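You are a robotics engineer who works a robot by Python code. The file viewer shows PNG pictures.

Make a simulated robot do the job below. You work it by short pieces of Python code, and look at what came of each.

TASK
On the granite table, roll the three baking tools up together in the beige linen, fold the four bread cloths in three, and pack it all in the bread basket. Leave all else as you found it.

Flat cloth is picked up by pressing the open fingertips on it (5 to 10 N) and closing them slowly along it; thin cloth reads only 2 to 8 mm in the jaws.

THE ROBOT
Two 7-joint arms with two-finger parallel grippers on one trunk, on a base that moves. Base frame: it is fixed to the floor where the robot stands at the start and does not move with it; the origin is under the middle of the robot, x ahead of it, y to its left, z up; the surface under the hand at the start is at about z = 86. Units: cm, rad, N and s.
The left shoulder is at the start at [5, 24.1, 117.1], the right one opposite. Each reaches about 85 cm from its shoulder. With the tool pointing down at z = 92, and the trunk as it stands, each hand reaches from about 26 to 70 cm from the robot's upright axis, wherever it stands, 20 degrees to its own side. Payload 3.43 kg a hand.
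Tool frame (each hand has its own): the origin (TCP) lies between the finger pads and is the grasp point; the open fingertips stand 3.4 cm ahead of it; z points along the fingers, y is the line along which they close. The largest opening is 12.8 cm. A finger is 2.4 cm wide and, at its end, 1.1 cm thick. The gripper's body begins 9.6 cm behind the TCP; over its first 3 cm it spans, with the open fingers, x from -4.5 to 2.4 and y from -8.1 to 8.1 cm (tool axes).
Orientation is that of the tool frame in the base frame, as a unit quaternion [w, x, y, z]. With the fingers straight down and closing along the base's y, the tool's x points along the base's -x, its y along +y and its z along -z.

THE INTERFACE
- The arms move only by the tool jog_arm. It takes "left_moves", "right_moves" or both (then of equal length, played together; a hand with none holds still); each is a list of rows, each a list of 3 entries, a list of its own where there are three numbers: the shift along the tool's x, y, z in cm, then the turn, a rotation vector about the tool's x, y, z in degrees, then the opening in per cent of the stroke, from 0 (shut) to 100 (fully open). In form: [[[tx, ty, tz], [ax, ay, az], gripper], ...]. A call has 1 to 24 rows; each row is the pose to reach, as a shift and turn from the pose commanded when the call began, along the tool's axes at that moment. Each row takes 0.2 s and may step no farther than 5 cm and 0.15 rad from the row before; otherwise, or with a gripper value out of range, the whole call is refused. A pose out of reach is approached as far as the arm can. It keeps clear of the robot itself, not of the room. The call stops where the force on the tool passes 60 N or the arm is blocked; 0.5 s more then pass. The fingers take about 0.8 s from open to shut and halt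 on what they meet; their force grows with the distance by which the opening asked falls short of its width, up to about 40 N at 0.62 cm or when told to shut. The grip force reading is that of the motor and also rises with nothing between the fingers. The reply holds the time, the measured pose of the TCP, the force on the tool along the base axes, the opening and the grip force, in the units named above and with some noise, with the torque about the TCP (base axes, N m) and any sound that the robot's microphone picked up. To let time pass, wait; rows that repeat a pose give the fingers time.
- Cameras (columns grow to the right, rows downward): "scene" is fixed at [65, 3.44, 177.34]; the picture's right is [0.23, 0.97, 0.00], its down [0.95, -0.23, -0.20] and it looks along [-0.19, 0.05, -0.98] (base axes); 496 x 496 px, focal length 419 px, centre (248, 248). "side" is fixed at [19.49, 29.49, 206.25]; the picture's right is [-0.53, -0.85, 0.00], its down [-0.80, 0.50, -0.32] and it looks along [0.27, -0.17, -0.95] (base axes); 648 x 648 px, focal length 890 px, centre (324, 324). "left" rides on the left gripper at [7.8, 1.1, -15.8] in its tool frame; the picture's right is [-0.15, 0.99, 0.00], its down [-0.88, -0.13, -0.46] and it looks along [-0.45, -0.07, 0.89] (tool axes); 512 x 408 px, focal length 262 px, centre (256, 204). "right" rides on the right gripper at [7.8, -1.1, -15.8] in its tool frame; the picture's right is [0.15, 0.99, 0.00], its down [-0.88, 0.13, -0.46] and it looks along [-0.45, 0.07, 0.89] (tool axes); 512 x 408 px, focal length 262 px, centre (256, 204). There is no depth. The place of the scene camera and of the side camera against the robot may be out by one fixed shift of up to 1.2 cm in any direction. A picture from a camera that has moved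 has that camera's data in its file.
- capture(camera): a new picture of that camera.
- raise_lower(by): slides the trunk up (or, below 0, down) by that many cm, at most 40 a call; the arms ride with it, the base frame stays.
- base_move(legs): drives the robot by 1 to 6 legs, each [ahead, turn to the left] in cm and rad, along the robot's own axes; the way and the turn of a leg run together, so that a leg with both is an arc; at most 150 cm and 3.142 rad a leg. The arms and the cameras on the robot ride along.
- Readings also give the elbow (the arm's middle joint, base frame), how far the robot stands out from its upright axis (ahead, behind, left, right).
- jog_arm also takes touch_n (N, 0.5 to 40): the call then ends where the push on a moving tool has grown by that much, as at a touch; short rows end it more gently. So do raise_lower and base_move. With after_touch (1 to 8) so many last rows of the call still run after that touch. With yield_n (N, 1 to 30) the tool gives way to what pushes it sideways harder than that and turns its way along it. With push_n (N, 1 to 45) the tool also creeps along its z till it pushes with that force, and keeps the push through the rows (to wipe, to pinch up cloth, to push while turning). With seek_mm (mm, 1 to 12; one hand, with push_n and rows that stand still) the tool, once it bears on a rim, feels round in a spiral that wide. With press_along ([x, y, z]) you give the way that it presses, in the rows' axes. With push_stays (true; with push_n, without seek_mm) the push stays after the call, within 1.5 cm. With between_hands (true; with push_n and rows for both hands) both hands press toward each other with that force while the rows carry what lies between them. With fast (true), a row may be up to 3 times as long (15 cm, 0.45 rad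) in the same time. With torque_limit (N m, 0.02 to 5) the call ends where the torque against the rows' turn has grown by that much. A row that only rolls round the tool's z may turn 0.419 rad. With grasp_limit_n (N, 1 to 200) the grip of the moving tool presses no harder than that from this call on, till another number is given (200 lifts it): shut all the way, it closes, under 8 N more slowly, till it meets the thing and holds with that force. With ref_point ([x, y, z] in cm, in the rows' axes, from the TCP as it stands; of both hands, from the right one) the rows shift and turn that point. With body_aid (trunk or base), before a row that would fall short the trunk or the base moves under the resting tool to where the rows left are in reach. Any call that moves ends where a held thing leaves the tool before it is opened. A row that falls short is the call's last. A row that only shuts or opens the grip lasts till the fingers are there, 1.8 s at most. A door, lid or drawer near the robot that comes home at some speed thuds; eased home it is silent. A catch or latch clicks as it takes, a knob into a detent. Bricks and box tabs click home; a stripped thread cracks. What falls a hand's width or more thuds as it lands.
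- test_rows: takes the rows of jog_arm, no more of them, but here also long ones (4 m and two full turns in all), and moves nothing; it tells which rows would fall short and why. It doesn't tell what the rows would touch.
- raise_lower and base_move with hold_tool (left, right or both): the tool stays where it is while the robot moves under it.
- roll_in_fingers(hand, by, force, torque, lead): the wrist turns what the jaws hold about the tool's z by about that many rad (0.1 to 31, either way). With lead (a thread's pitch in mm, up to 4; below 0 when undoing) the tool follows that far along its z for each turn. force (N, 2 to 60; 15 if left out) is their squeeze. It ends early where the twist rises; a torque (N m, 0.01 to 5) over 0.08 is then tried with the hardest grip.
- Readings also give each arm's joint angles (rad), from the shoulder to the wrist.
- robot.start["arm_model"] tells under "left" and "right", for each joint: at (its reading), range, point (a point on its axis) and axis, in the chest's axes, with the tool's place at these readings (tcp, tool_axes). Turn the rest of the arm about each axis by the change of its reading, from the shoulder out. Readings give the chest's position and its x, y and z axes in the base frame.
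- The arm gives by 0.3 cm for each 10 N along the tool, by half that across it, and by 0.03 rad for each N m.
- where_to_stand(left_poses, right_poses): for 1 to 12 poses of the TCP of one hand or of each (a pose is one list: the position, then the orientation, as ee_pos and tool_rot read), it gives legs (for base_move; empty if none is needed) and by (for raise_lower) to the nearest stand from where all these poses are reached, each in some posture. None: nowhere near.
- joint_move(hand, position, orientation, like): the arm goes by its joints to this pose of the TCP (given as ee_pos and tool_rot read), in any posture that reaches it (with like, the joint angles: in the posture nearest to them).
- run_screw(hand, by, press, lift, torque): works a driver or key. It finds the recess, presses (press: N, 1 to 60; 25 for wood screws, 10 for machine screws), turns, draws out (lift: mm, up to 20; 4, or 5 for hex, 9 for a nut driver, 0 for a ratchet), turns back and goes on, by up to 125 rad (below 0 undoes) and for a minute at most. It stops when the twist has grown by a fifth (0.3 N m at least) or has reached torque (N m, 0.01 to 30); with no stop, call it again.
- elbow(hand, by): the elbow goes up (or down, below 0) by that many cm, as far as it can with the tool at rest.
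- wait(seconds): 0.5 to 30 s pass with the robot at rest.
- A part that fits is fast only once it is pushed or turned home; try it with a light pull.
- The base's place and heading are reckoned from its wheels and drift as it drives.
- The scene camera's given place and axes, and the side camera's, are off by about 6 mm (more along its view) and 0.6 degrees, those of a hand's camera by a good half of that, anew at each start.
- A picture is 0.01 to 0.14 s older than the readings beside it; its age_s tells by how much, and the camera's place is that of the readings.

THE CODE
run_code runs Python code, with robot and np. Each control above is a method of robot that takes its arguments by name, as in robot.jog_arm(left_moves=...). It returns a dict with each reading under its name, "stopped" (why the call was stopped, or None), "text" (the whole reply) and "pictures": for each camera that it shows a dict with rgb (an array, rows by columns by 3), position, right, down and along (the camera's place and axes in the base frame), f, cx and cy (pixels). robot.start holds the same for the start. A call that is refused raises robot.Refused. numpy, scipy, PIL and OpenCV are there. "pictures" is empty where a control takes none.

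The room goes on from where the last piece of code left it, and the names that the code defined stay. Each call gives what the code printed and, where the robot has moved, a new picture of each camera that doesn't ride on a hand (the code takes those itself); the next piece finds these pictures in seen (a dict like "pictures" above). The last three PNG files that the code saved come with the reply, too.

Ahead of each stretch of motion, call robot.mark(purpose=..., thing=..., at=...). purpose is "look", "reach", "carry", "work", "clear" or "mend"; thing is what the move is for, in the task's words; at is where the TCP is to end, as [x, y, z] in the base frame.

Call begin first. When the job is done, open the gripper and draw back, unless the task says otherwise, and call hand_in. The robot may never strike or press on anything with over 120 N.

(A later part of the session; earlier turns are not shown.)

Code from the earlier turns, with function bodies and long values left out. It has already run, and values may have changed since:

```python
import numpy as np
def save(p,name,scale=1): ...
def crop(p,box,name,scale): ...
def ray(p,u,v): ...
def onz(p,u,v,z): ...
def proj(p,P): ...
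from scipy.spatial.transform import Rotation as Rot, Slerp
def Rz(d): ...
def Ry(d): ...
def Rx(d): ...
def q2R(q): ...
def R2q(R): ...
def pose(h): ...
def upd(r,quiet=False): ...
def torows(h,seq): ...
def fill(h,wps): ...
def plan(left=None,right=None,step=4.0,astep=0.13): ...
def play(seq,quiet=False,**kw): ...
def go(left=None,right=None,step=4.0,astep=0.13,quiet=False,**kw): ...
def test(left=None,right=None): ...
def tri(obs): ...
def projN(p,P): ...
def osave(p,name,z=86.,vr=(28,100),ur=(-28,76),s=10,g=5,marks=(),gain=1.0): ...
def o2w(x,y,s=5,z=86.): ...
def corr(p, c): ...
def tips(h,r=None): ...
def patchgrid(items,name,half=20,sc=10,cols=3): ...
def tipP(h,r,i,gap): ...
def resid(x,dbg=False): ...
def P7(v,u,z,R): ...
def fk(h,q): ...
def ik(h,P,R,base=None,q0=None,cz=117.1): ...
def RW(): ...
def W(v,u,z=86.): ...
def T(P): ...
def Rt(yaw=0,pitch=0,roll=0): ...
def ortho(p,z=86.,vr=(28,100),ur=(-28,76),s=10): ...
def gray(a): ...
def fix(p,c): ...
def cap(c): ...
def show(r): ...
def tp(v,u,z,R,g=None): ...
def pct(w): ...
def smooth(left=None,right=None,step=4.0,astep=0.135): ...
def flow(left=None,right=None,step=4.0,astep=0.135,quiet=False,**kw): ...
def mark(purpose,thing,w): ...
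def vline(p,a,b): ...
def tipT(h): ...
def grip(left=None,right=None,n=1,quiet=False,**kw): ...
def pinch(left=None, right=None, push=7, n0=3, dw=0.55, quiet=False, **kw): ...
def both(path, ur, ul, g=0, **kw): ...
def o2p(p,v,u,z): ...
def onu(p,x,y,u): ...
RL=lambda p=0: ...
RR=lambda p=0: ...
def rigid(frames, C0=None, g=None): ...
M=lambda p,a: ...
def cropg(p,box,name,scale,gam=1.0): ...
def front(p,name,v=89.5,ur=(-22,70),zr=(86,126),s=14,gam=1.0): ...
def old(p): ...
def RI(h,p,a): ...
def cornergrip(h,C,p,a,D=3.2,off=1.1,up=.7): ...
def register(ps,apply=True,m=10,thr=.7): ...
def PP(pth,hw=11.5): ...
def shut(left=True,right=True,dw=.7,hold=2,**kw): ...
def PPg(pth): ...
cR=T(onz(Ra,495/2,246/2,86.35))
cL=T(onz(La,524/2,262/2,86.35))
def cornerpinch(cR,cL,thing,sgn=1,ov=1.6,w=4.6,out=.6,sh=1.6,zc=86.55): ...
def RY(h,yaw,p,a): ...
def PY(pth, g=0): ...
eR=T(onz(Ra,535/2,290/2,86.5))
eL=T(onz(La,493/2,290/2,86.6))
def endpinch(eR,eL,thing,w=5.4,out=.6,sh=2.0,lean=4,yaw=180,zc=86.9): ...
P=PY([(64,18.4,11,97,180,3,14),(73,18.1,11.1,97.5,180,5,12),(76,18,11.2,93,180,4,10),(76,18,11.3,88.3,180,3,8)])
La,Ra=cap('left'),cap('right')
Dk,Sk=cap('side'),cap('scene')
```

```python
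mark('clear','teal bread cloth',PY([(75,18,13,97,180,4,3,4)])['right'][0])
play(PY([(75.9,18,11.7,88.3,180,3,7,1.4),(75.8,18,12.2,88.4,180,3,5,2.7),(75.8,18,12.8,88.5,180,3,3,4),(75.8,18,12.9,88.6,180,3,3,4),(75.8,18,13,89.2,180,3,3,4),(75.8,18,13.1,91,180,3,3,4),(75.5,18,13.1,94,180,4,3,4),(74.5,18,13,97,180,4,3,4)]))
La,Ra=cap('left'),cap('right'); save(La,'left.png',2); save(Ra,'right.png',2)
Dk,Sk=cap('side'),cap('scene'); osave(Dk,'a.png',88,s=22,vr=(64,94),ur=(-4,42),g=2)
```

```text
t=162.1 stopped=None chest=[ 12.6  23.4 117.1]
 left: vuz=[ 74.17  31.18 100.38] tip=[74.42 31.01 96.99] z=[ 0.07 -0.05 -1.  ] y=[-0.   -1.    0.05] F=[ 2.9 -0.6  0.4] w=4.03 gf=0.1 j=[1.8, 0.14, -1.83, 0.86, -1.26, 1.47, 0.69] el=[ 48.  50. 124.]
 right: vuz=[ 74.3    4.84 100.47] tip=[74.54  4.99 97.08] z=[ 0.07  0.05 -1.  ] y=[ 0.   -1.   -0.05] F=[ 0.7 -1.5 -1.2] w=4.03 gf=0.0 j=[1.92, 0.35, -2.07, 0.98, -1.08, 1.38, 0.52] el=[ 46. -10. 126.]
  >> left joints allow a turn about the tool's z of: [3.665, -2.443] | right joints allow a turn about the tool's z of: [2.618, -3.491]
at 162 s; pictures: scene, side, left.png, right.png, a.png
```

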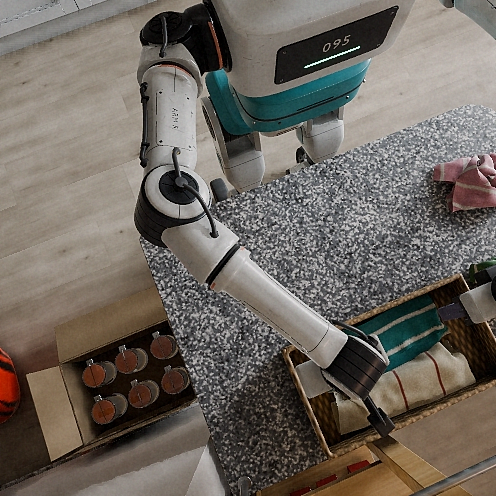

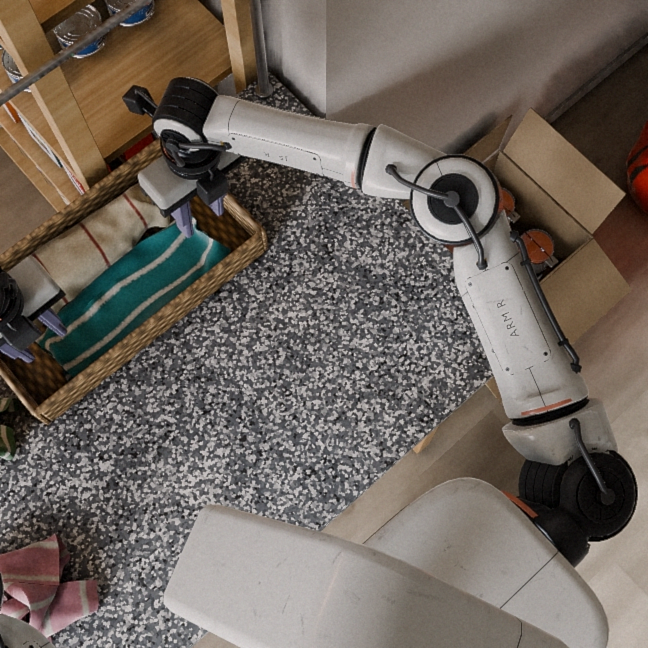

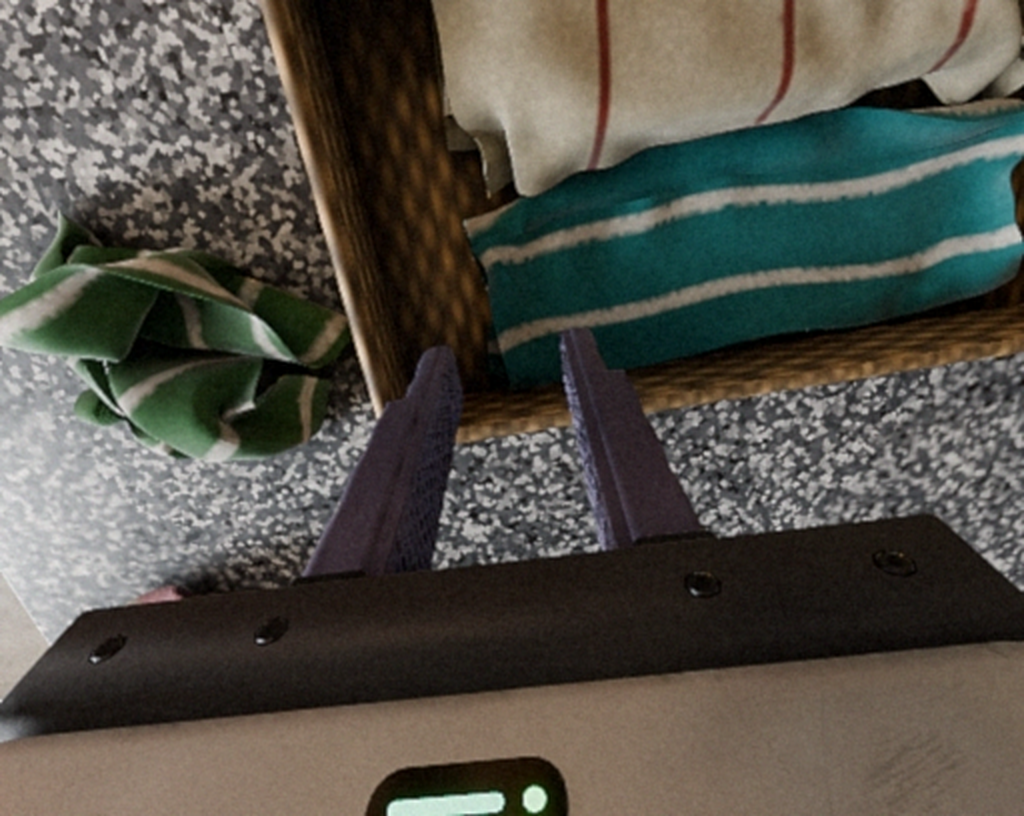

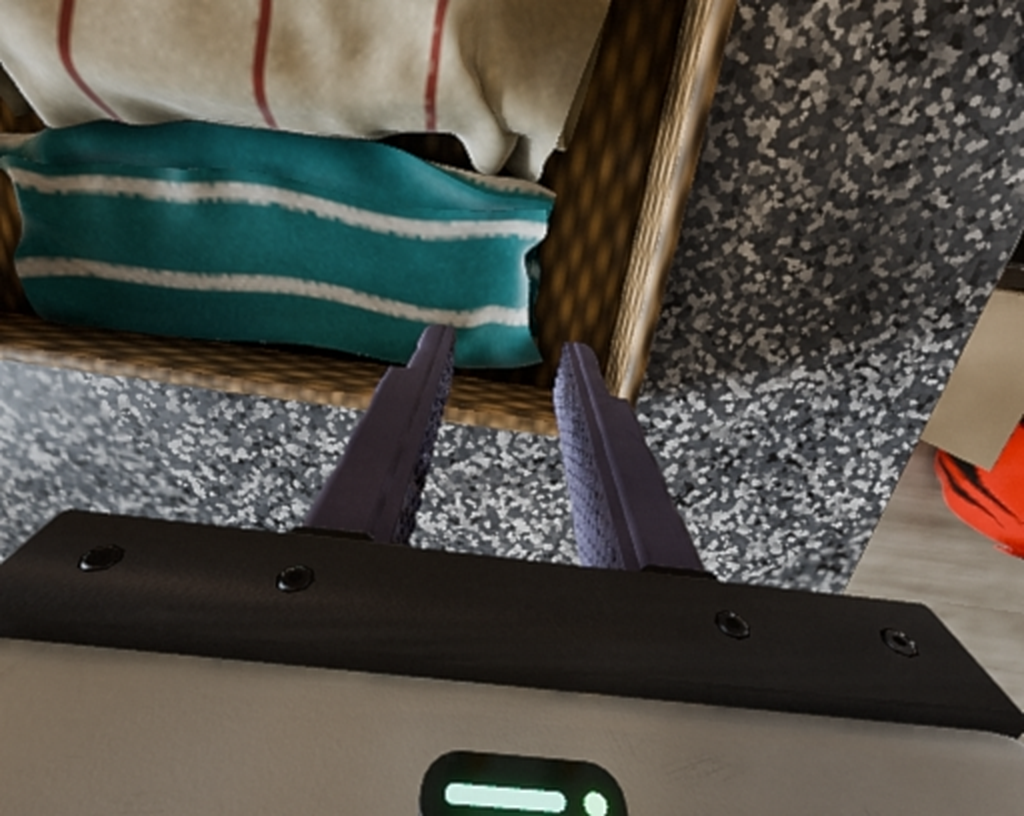

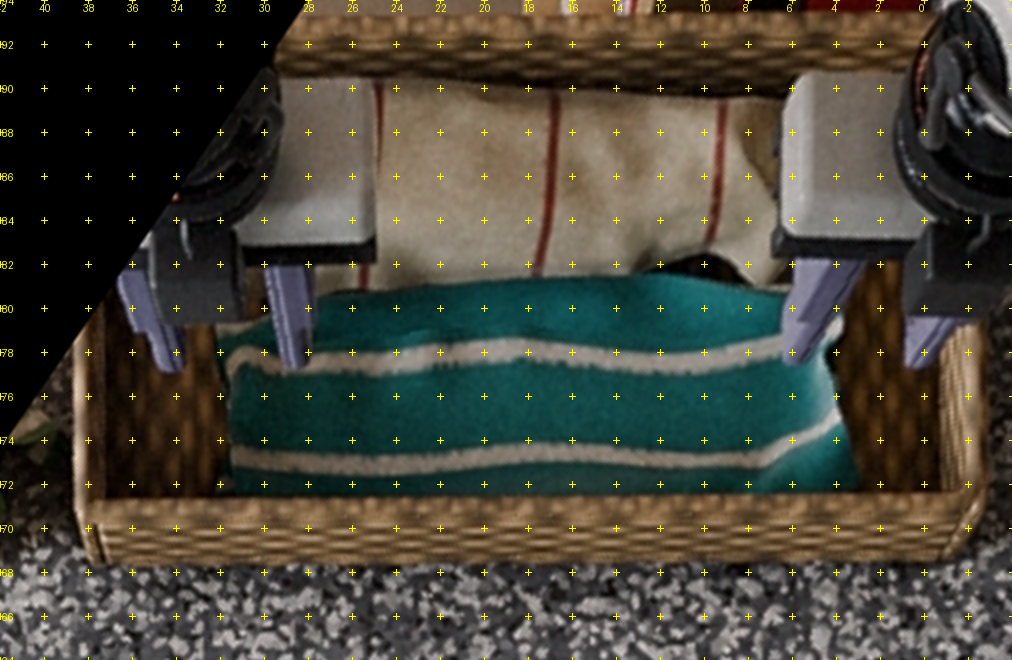

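```python
CR,CL=np.array([89.5,32,103.4]),np.array([89,59,103.7]); g=pct(4.4)
for pL,aL in((80,26),(86,26),(74,26)):
    tR,RgR,dR=cornergrip('right',CR,74,38); tL,RgL,dL=cornergrip('left',CL,pL,aL)
    wr=[tp(74,12,100,RY('right',110,15,10),g),tp(78,22,104,RY('right',45,42,22)),tp(*(tR-9*dR),RgR),tp(*(tR-6*dR),RgR)]
    wl=[tp(74,39,100,RY('left',110,15,8),g),tp(78,50,104,RY('left',45,42,16)),tp(*(tL-9*dL),RgL),tp(*(tL-6*dL),RgL)]
    for head in([(86,44,108,65,15),(78,39,116,50,15),(70,33,122,42,22)],[(86,44,108,62,10),(78,38,116,48,12),(70,32,122,40,22)]):
        P=PP(head+[(60,24,123,32,28),(63,20,116,20,30),(55,20,106,10,32),(46,20,97,0,40)],11)
        print(pL,head[0]); test(right=wr+[tp(*tR,RgR)]+P['right'],left=wl+[tp(*tL,RgL)]+P['left'])
```

```text
80 (86, 44, 108, 65, 15)
left hand would fall short: row 3, 4, 5, 8, 9, 10, 11, 12 (row 3: the arm is stretched; short by 6.8 cm and 2.862 rad; another posture of the arm reaches the last pose; with body_aid the robot looks for a place from which the rows are in reach)
right hand would fall short: row 3, 6, 7, 8, 9, 10, 11, 12 (row 3: the arm is stretched; short by 5.4 cm and 3.037 rad; another posture of the arm reaches the last pose; with body_aid the robot looks for a place from which the rows are in reach)
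80 (86, 44, 108, 62, 10)
left hand would fall short: row 3, 4, 5, 12 (row 3: the arm is stretched; short by 6.8 cm and 2.862 rad; another posture of the arm reaches the last pose; with body_aid the robot looks for a place from which the rows are in reach)
right hand would fall short: row 3, 6, 7, 8, 9, 10, 11, 12 (row 3: the arm is stretched; short by 5.4 cm and 3.037 rad; another posture of the arm reaches the last pose; with body_aid the robot looks for a place from which the rows are in reach)
86 (86, 44, 108, 65, 15)
left hand would fall short: row 3, 4, 5, 6, 12 (row 3: the arm is stretched; short by 6.9 cm and 2.915 rad; another posture of the arm reaches the last pose; with body_aid the robot looks for a place from which the rows are in reach)
right hand would fall short: row 3, 6, 7, 8, 9, 10, 11, 12 (row 3: the arm is stretched; short by 5.4 cm and 3.037 rad; another posture of the arm reaches the last pose; with body_aid the robot looks for a place from which the rows are in reach)
86 (86, 44, 108, 62, 10)
left hand would fall short: row 3, 4, 5, 6, 12 (row 3: the arm is stretched; short by 6.9 cm and 2.915 rad; another posture of the arm reaches the last pose; with body_aid the robot looks for a place from which the rows are in reach)
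right hand would fall short: row 3, 6, 7, 8, 9, 10, 11, 12 (row 3: the arm is stretched; short by 5.4 cm and 3.037 rad; another posture of the arm reaches the last pose; with body_aid the robot looks for a place from which the rows are in reach)
74 (86, 44, 108, 65, 15)
left hand would fall short: row 3, 6, 7, 8, 9, 10, 11, 12 (row 3: the arm is stretched; short by 6.7 cm and 2.845 rad; another posture of the arm reaches the last pose; with body_aid the robot looks for a place from which the rows are in reach)
right hand would fall short: row 3, 6, 7, 8, 9, 10, 11, 12 (row 3: the arm is stretched; short by 5.3 cm and 3.037 rad; another posture of the arm reaches the last pose; with body_aid the robot looks for a place from which the rows are in reach)
74 (86, 44, 108, 62, 10)
left hand would fall short: row 3, 12 (row 3: the arm is stretched; short by 6.7 cm and 2.845 rad; another posture of the arm reaches the last pose; with body_aid the robot looks for a place from which the rows are in reach)
right hand would fall short: row 3, 6, 7, 8, 9, 10, 11, 12 (row 3: the arm is stretched; short by 5.3 cm and 3.037 rad; another posture of the arm reaches the last pose; with body_aid the robot looks for a place from which the rows are in reach)
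at 162 s; pictures: scene, side
```

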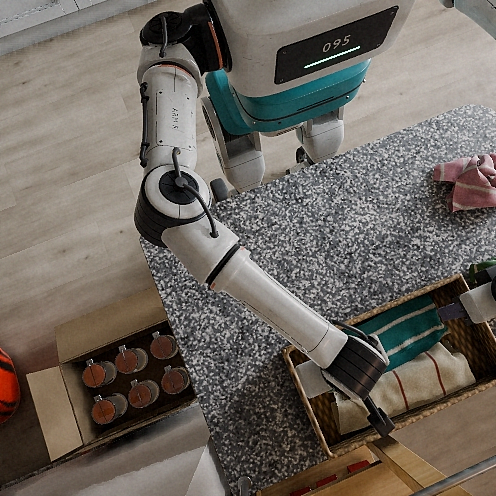

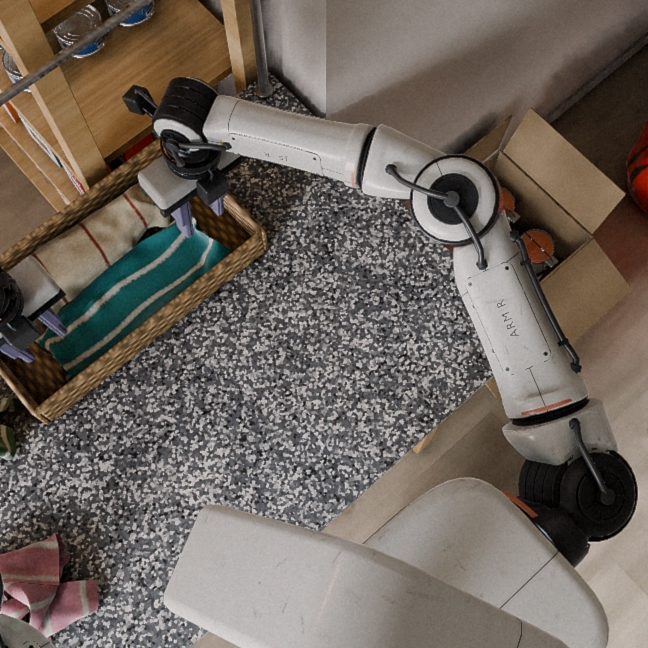

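```python
def torows(h,seq):
    p0,Ra_=pose(h); rows=[]; prev=np.zeros(3)
    for p,R,g in seq:
        rv=Rot.from_matrix(Ra_.T@R).as_rotvec(degrees=True); n=np.linalg.norm(rv)
        if n>1e-6:
            alt=rv*(1-360/n)
            if np.linalg.norm(alt-prev)<np.linalg.norm(rv-prev): rv=alt
        prev=rv
        rows.append([[float(x) for x in Ra_.T@(np.array(p)-p0)],[float(x) for x in rv],float(np.clip(g,0,100))])
    return rows
for pL,aL,pR,aR in((80,26,74,38),(72,26,66,36),(86,26,60,36)):
    tR,RgR,dR=cornergrip('right',CR,pR,aR); tL,RgL,dL=cornergrip('left',CL,pL,aL)
    wr=[tp(74,12,100,RY('right',110,15,10),g),tp(78,22,104,RY('right',45,42,22)),tp(*(tR-9*dR),RgR),tp(*(tR-6*dR),RgR)]
    wl=[tp(74,39,100,RY('left',110,15,8),g),tp(78,50,104,RY('left',45,42,16)),tp(*(tL-9*dL),RgL),tp(*(tL-6*dL),RgL)]
    for head in([(86,44,108,62,12),(78,38,116,48,12),(70,32,122,40,22)],):
        P=PP(head+[(60,24,123,32,28),(63,20,116,20,30),(55,20,106,10,32),(47,20,97,0,32)],11)
        print(pL,head[0]); test(right=wr+[tp(*tR,RgR)]+P['right'],left=wl+[tp(*tL,RgL)]+P['left'])
```

```text
80 (86, 44, 108, 62, 12)
every row is in reach
72 (86, 44, 108, 62, 12)
left hand would fall short: row 3, 4, 5, 6 (row 3: joint 7 at its end (1 is at the shoulder); short by 2.6 cm and 0.262 rad; another posture of the arm reaches the last pose; with body_aid the robot looks for a place from which the rows are in reach)
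86 (86, 44, 108, 62, 12)
every row is in reach
at 162 s; pictures: scene, side
```

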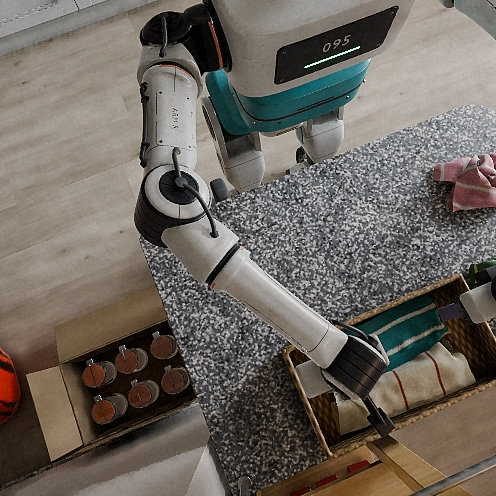

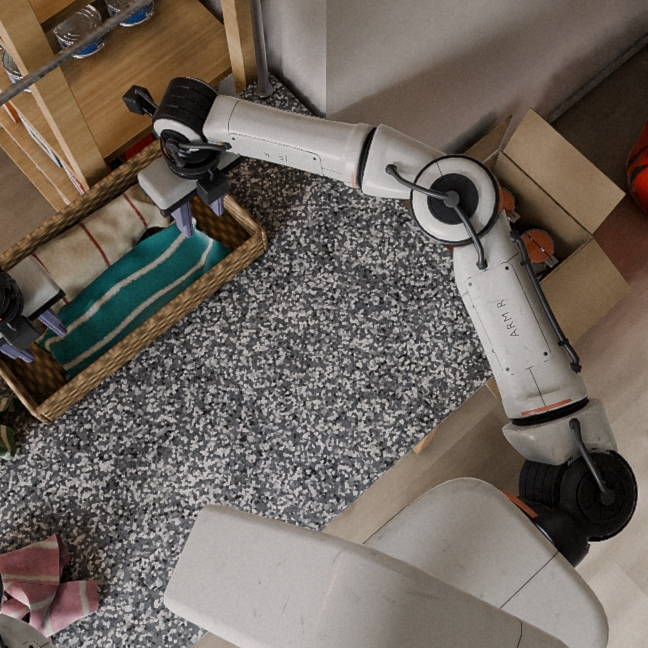

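```python
tR,RgR,dR=cornergrip('right',CR,70,38); tL,RgL,dL=cornergrip('left',CL,83,26)
wr=[tp(74,12,100,RY('right',110,15,10),g),tp(78,22,104,RY('right',45,42,22)),tp(*(tR-9*dR),RgR),tp(*(tR-6.5*dR),RgR)]
wl=[tp(74,39,100,RY('left',110,15,8),g),tp(78,50,104,RY('left',45,42,16)),tp(*(tL-9*dL),RgL),tp(*(tL-6.5*dL),RgL)]
mark('reach','orange bread cloth',tp(*tR,RgR))
flow(right=wr,left=wl,step=[4,4,4,2],astep=.143)
La,Ra=cap('left'),cap('right'); save(La,'left.png',2); save(Ra,'right.png',2)
```

```text
t=169.5 stopped=None chest=[ 12.6  23.4 117. ]
 left: vuz=[ 82.54  60.93 105.07] tip=[ 85.57  59.43 104.71] z=[ 0.89 -0.44 -0.11] y=[ 0.44  0.9  -0.05] F=[ 3.6 -3.2 -2. ] w=4.32 gf=0.0 j=[1.78, 1.07, -2.22, 1.31, -2.13, -0.42, -2.38] el=[ 34.  74. 119.]
 right: vuz=[ 84.12  28.75 106.08] tip=[ 86.64  30.85 105.17] z=[ 0.74  0.62 -0.27] y=[-0.58  0.79  0.21] F=[ 0.5  0.3 -1.1] w=4.32 gf=0.1 j=[1.63, 0.31, -1.82, 1.26, -2.69, 0.24, -1.62] el=[ 48.  -8. 118.]
  >> left joints allow a turn about the tool's z of: [1.047, -5.411] | right joints allow a turn about the tool's z of: [4.712, -1.571]
at 170 s; pictures: scene, side, left.png, right.png
```

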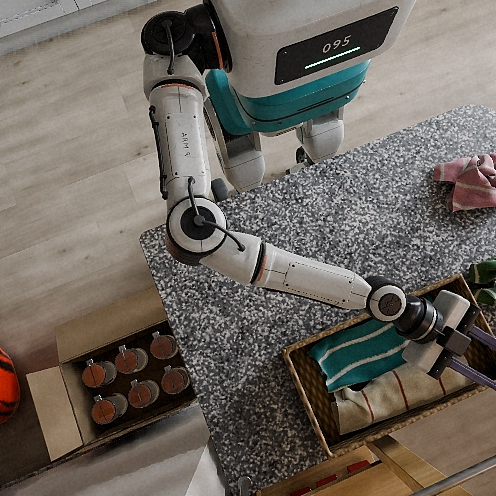

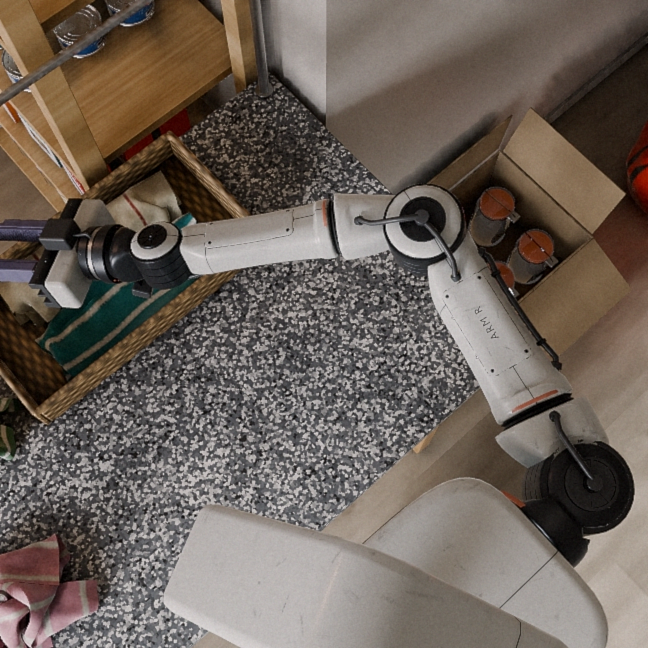

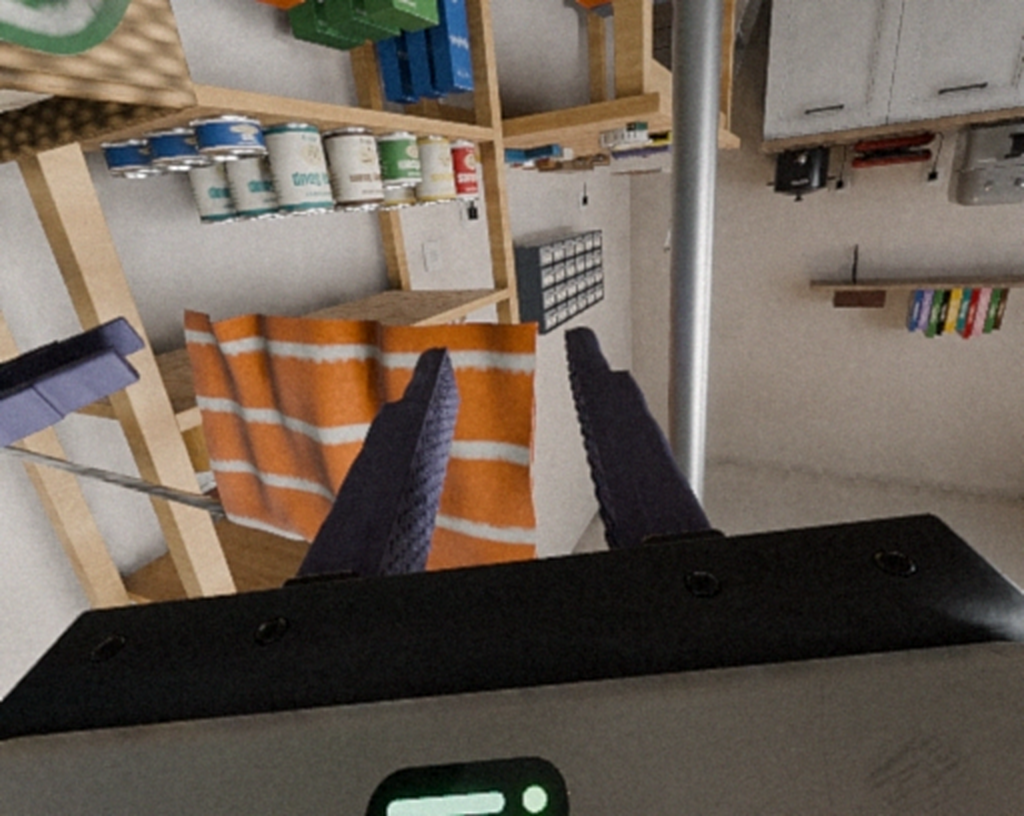

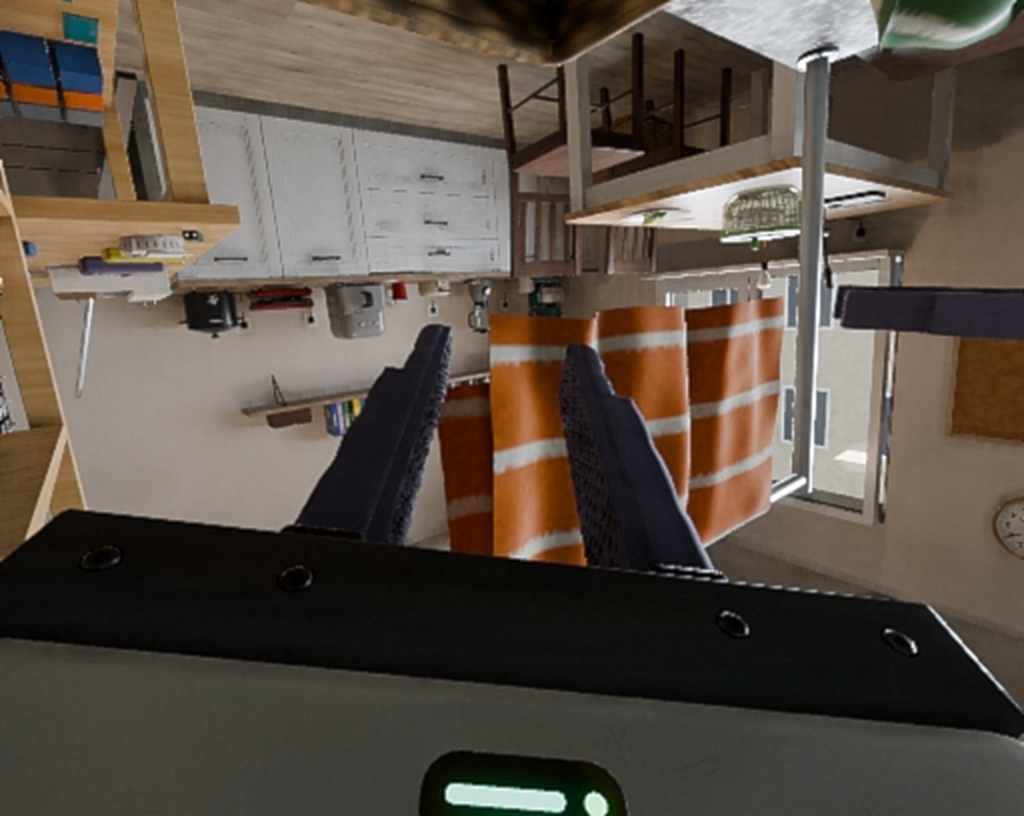

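```python
import time, inspect
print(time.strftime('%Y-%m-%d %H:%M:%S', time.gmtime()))
cR=T(tri([(Ra,491/2,314/2),(La,185/2,311/2)])); cL=T(tri([(La,537/2,323/2),(Ra,783/2,297/2)]))
print(cR,cL,CR,CL)
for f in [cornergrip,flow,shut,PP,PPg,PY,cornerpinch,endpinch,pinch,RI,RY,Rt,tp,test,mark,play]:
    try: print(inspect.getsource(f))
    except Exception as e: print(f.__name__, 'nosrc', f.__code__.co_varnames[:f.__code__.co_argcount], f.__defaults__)
save(La,'La',2); save(Ra,'Ra',2)
```

```text
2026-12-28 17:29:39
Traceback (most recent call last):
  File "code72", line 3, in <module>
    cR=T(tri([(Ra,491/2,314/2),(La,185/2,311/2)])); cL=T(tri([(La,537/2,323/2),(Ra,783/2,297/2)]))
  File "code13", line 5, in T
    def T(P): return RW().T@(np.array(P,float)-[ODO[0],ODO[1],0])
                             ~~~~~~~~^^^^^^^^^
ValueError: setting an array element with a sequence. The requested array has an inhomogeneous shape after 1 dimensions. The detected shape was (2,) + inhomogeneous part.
at 170 s; pictures: none, as the robot has not moved
```

```python
a=tri([(Ra,491/2,314/2),(La,185/2,311/2)]); b=tri([(La,537/2,323/2),(Ra,783/2,297/2)])
print(a,b)
cR=T(a[0]); cL=T(b[0])
print(cR,cL,CR,CL)
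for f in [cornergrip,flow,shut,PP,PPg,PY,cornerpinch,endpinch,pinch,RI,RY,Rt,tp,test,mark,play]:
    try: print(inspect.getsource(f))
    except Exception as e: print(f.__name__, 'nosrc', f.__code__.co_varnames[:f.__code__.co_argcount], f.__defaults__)
save(La,'La',2); save(Ra,'Ra',2)
```

```text
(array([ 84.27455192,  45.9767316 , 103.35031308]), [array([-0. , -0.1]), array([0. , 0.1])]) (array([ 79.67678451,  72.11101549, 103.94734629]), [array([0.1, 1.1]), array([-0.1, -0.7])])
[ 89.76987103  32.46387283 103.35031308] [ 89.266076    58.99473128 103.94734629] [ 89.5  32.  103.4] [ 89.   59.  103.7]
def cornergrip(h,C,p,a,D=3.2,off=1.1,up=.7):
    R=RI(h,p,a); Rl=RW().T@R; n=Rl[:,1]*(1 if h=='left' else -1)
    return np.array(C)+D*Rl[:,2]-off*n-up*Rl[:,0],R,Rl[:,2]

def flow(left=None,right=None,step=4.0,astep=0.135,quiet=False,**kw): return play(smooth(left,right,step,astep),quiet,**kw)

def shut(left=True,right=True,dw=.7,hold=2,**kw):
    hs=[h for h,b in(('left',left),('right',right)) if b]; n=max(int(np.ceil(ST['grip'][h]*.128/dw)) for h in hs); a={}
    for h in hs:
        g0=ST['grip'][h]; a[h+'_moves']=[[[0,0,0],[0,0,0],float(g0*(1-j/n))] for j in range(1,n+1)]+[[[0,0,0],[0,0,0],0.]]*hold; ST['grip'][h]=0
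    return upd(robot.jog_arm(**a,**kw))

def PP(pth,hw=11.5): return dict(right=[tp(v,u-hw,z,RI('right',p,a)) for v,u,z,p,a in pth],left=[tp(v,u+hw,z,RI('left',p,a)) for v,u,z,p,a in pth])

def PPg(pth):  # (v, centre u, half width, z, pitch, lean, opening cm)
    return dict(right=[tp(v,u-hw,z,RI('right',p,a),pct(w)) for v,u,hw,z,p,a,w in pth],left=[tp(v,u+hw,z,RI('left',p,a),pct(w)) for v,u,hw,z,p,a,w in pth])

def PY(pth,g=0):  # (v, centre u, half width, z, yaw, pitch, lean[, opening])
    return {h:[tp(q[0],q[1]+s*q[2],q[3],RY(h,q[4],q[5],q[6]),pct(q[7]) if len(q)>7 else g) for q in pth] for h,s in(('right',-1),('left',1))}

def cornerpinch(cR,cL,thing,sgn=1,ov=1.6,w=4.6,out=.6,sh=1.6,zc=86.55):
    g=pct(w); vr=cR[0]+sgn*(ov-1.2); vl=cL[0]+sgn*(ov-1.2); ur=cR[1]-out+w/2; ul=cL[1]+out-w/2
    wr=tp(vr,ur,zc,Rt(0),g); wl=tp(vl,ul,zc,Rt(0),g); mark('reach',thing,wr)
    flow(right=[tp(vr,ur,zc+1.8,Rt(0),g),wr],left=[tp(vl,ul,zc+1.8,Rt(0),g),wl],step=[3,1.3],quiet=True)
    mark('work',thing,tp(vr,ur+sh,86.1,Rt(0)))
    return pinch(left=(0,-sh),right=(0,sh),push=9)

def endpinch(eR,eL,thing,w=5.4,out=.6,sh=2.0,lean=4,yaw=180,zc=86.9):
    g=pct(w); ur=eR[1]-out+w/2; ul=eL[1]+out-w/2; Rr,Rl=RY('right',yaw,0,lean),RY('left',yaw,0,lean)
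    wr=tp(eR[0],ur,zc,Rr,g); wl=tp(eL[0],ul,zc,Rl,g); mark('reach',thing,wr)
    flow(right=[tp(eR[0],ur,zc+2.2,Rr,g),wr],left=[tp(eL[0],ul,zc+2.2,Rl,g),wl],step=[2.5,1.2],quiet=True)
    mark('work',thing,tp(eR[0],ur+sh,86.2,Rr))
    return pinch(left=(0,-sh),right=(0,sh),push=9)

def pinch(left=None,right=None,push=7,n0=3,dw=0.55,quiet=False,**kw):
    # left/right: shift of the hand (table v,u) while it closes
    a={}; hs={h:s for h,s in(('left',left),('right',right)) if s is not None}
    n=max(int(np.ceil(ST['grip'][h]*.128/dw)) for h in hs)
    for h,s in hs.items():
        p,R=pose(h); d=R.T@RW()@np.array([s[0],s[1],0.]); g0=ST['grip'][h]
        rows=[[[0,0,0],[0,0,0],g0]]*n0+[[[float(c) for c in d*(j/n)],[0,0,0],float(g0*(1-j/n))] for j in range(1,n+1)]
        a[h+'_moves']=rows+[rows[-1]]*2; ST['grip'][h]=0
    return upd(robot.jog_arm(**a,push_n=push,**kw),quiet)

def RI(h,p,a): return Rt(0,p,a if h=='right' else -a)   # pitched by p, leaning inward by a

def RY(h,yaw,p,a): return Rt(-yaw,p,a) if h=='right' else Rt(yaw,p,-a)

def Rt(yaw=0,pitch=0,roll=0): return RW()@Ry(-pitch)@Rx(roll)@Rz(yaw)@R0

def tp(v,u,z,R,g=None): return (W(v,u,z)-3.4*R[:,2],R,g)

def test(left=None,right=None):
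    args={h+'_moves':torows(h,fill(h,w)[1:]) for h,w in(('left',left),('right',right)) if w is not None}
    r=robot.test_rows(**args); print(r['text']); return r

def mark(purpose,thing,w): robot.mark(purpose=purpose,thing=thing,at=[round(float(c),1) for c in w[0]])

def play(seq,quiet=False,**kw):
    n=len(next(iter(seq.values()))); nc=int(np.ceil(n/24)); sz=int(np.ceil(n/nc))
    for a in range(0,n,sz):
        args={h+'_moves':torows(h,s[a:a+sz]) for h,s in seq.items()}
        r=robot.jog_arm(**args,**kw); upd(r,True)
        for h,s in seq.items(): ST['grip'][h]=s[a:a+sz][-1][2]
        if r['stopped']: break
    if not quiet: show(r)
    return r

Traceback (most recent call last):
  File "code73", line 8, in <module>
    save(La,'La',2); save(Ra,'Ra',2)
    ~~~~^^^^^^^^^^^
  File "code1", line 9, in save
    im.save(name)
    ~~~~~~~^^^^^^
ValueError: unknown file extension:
at 170 s; pictures: none, as the robot has not moved
```

```python
save(La,'La.png',2); save(Ra,'Ra.png',2)
CR=tuple(cR); CL=tuple(cL)
tR,RgR,dR=cornergrip('right',CR,70,38); tL,RgL,dL=cornergrip('left',CL,83,26)
print(tR,tL,tipT('right'),tipT('left'))
g=pct(4.4)
wr=[tp(*(tR-3*dR),RgR,g),tp(*tR,RgR,g)]; wl=[tp(*(tL-3*dL),RgL,g),tp(*tL,RgL,g)]
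back=[(86,44,108,62,12),(78,38,116,48,12),(70,32,122,40,22),(60,24,123,32,28),(63,20,116,20,30),(55,20,106,10,32),(47,20,97,0,32)]
b=PP(back,11)
r=test(left=wl+b['left'],right=wr+b['right'])
save(cap('side'),'side.png',1.5)
```

```text
[ 91.74246058  35.30080138 103.37727364] [ 91.72747321  56.60327016 104.35038159] [ 86.63556596  30.84622802 105.16814258] [ 85.56931203  59.43165556 104.70974174]
every row is in reach
at 170 s; pictures: scene, side, La.png, Ra.png, side.png
```

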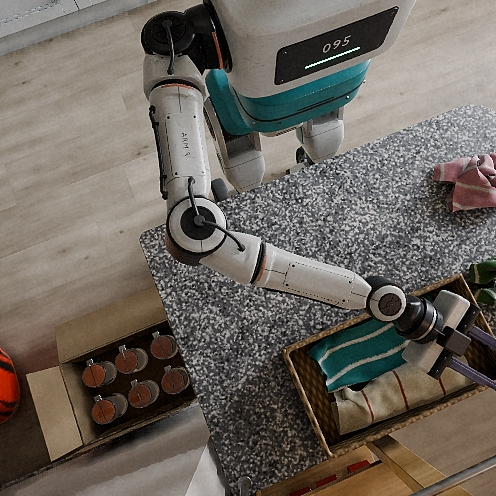

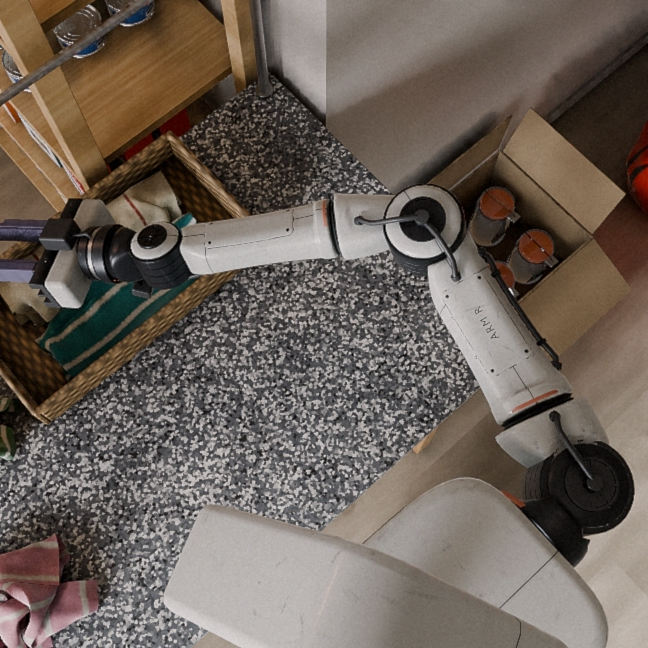

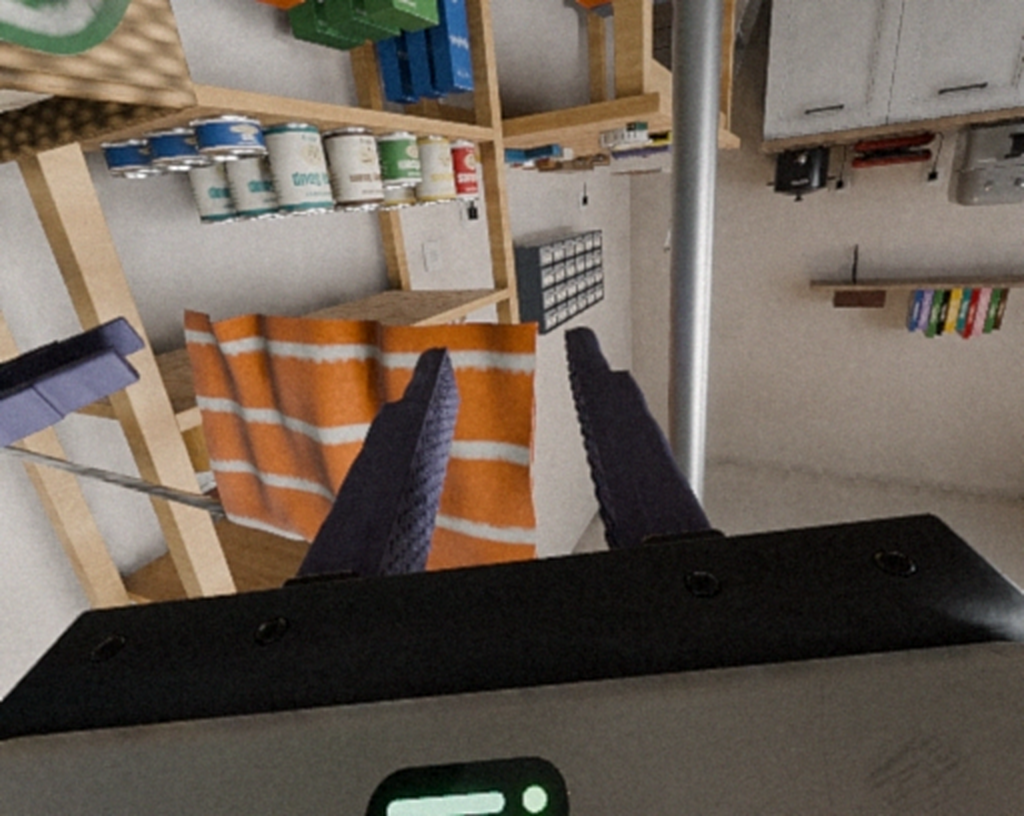

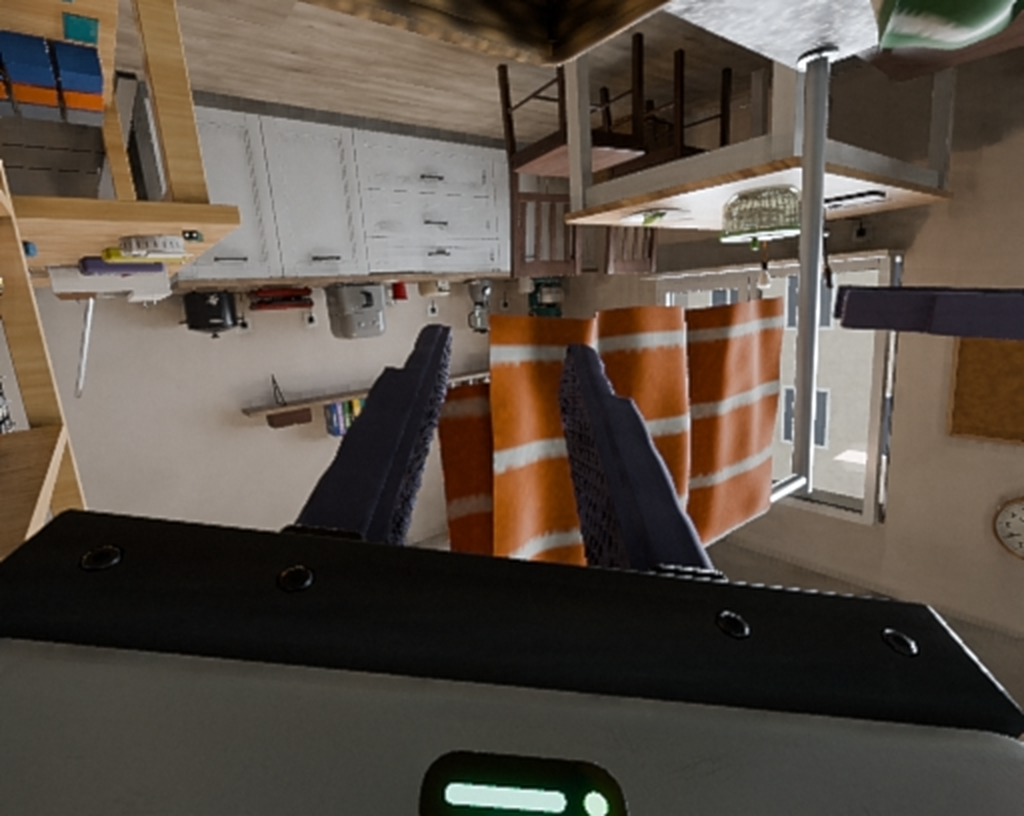

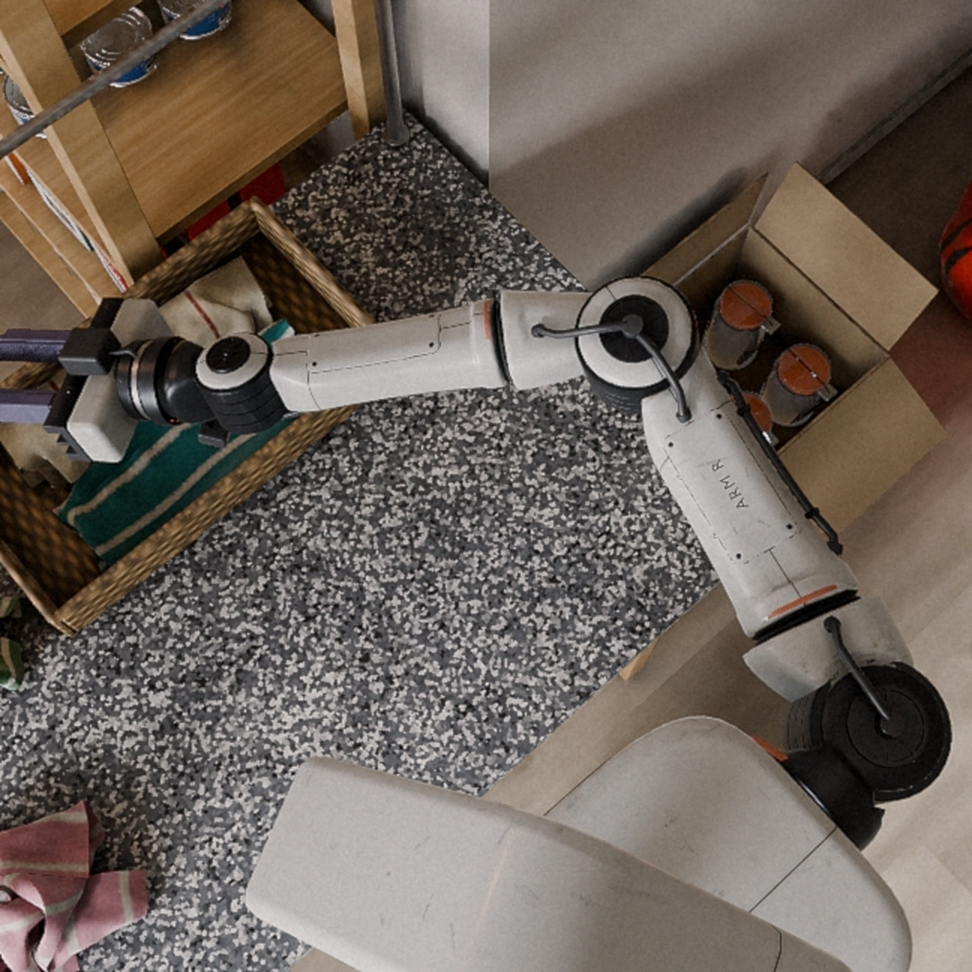

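```python
mark('reach','orange bread cloth',wr[-1])
r=flow(left=wl,right=wr,step=1.4,quiet=True)
r=shut(dw=1.1,hold=1)
La=cap('left'); Ra=cap('right'); save(La,'La.png',2); save(Ra,'Ra.png',2)
```

```text
t=182.9 stopped=None chest=[ 12.6  23.4 117. ]
 left: vuz=[ 88.79  58.16 104.75] tip=[ 91.83  56.67 104.39] z=[ 0.89 -0.44 -0.11] y=[ 0.44  0.9  -0.05] F=[ 3.7 -2.8 -1.5] w=0.2 gf=4.7 j=[1.69, 0.83, -2.21, 1.02, -2.11, -0.46, -2.27] el=[ 40.  69. 118.]
 right: vuz=[ 89.25  33.14 104.3 ] tip=[ 91.77  35.24 103.39] z=[ 0.74  0.62 -0.27] y=[-0.58  0.79  0.21] F=[-0.7 -0.5 -1.3] w=0.2 gf=7.1 j=[1.62, 0.0, -2.01, 0.78, -2.39, 0.02, -1.73] el=[ 49.   1. 118.]
  >> left joints allow a turn about the tool's z of: [1.047, -5.411] | right joints allow a turn about the tool's z of: [5.934, -1.745]
at 183 s; pictures: scene, side, La.png, Ra.png
```

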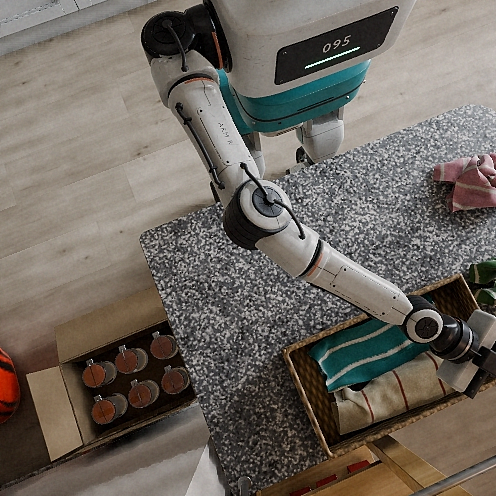

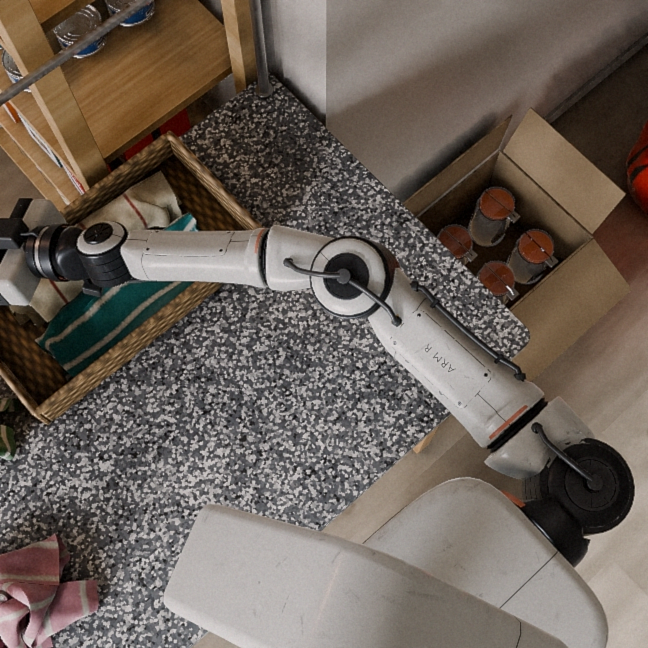

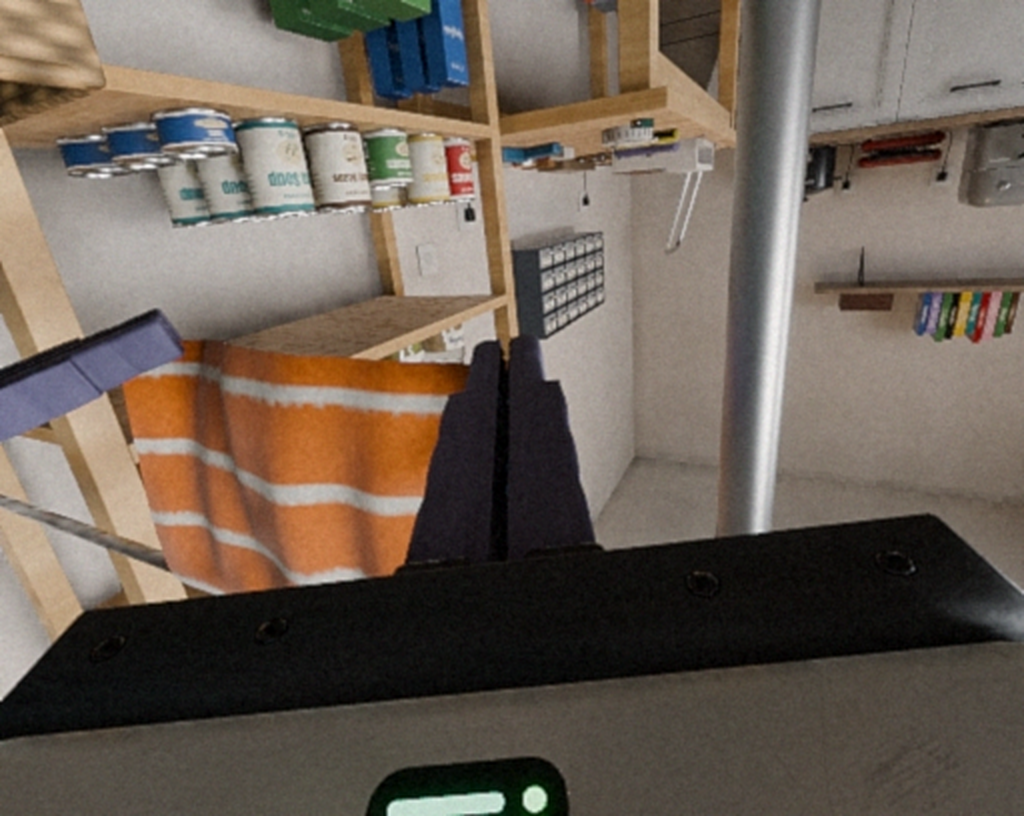

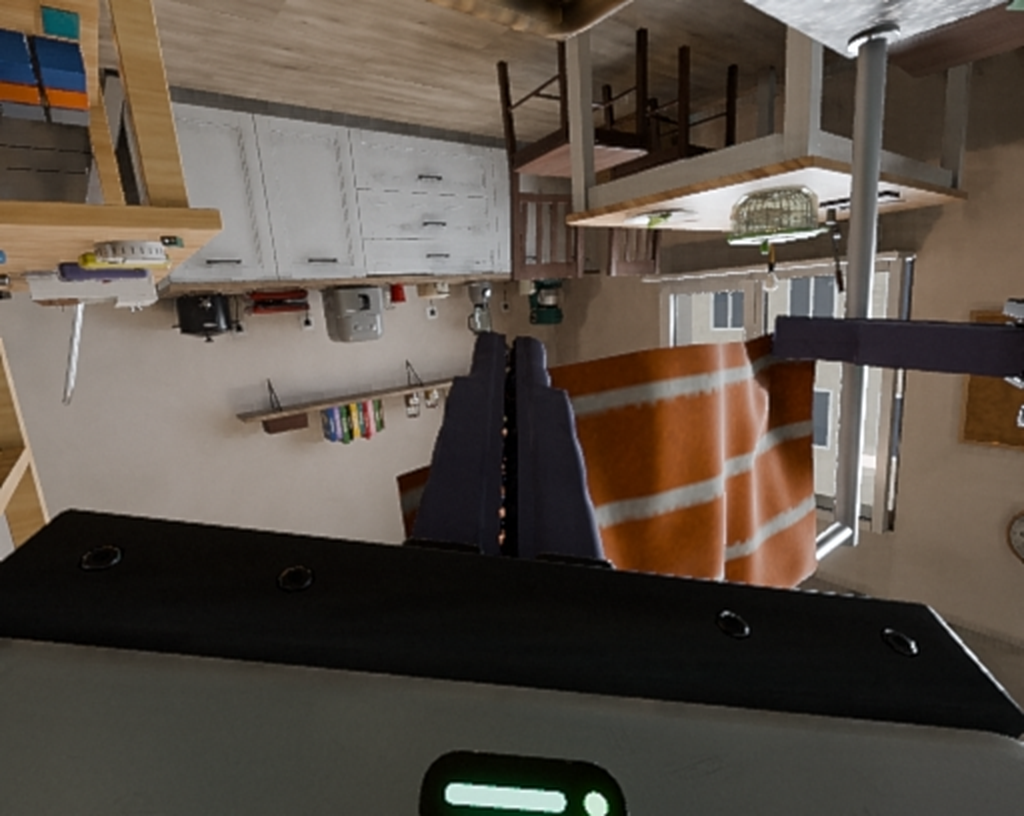

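```python
back=[(86,44,108,62,12),(78,38,116,48,12),(70,32,122,40,22),(60,24,123.5,32,28),(50,21,121.5,22,30),(40,20.5,117.5,12,30)]
b=PP(back,11.2)
r=test(**b)
if 'every row' in r['text']:
    mark('carry','orange bread cloth',b['right'][-1])
    r=flow(**b,step=3.2)
    La=cap('left'); Ra=cap('right'); save(La,'La.png',2); save(Ra,'Ra.png',2)
```

```text
every row is in reach
t=187.9 stopped=None chest=[ 12.6  23.4 117.1]
 left: vuz=[ 39.5   33.16 120.55] tip=[ 40.12  31.47 117.67] z=[ 0.18 -0.5  -0.85] y=[ 0.1   0.87 -0.49] F=[ 2.  -1.3  0.7] w=0.2 gf=4.7 j=[2.63, 1.01, -1.71, 2.27, -0.71, 1.23, -1.87] el=[ 27.  73. 133.]
 right: vuz=[ 39.37   7.72 120.49] tip=[ 39.98   9.41 117.6 ] z=[ 0.18  0.5  -0.85] y=[-0.1   0.87  0.49] F=[ 1.5 -0.4 -0.3] w=0.2 gf=6.7 j=[2.19, 1.19, -1.23, 2.26, -0.78, 1.5, -1.87] el=[ 28. -29. 125.]
  >> left joints allow a turn about the tool's z of: [1.222, -5.061] | right joints allow a turn about the tool's z of: [5.061, -1.222]
at 188 s; pictures: scene, side, La.png, Ra.png
```

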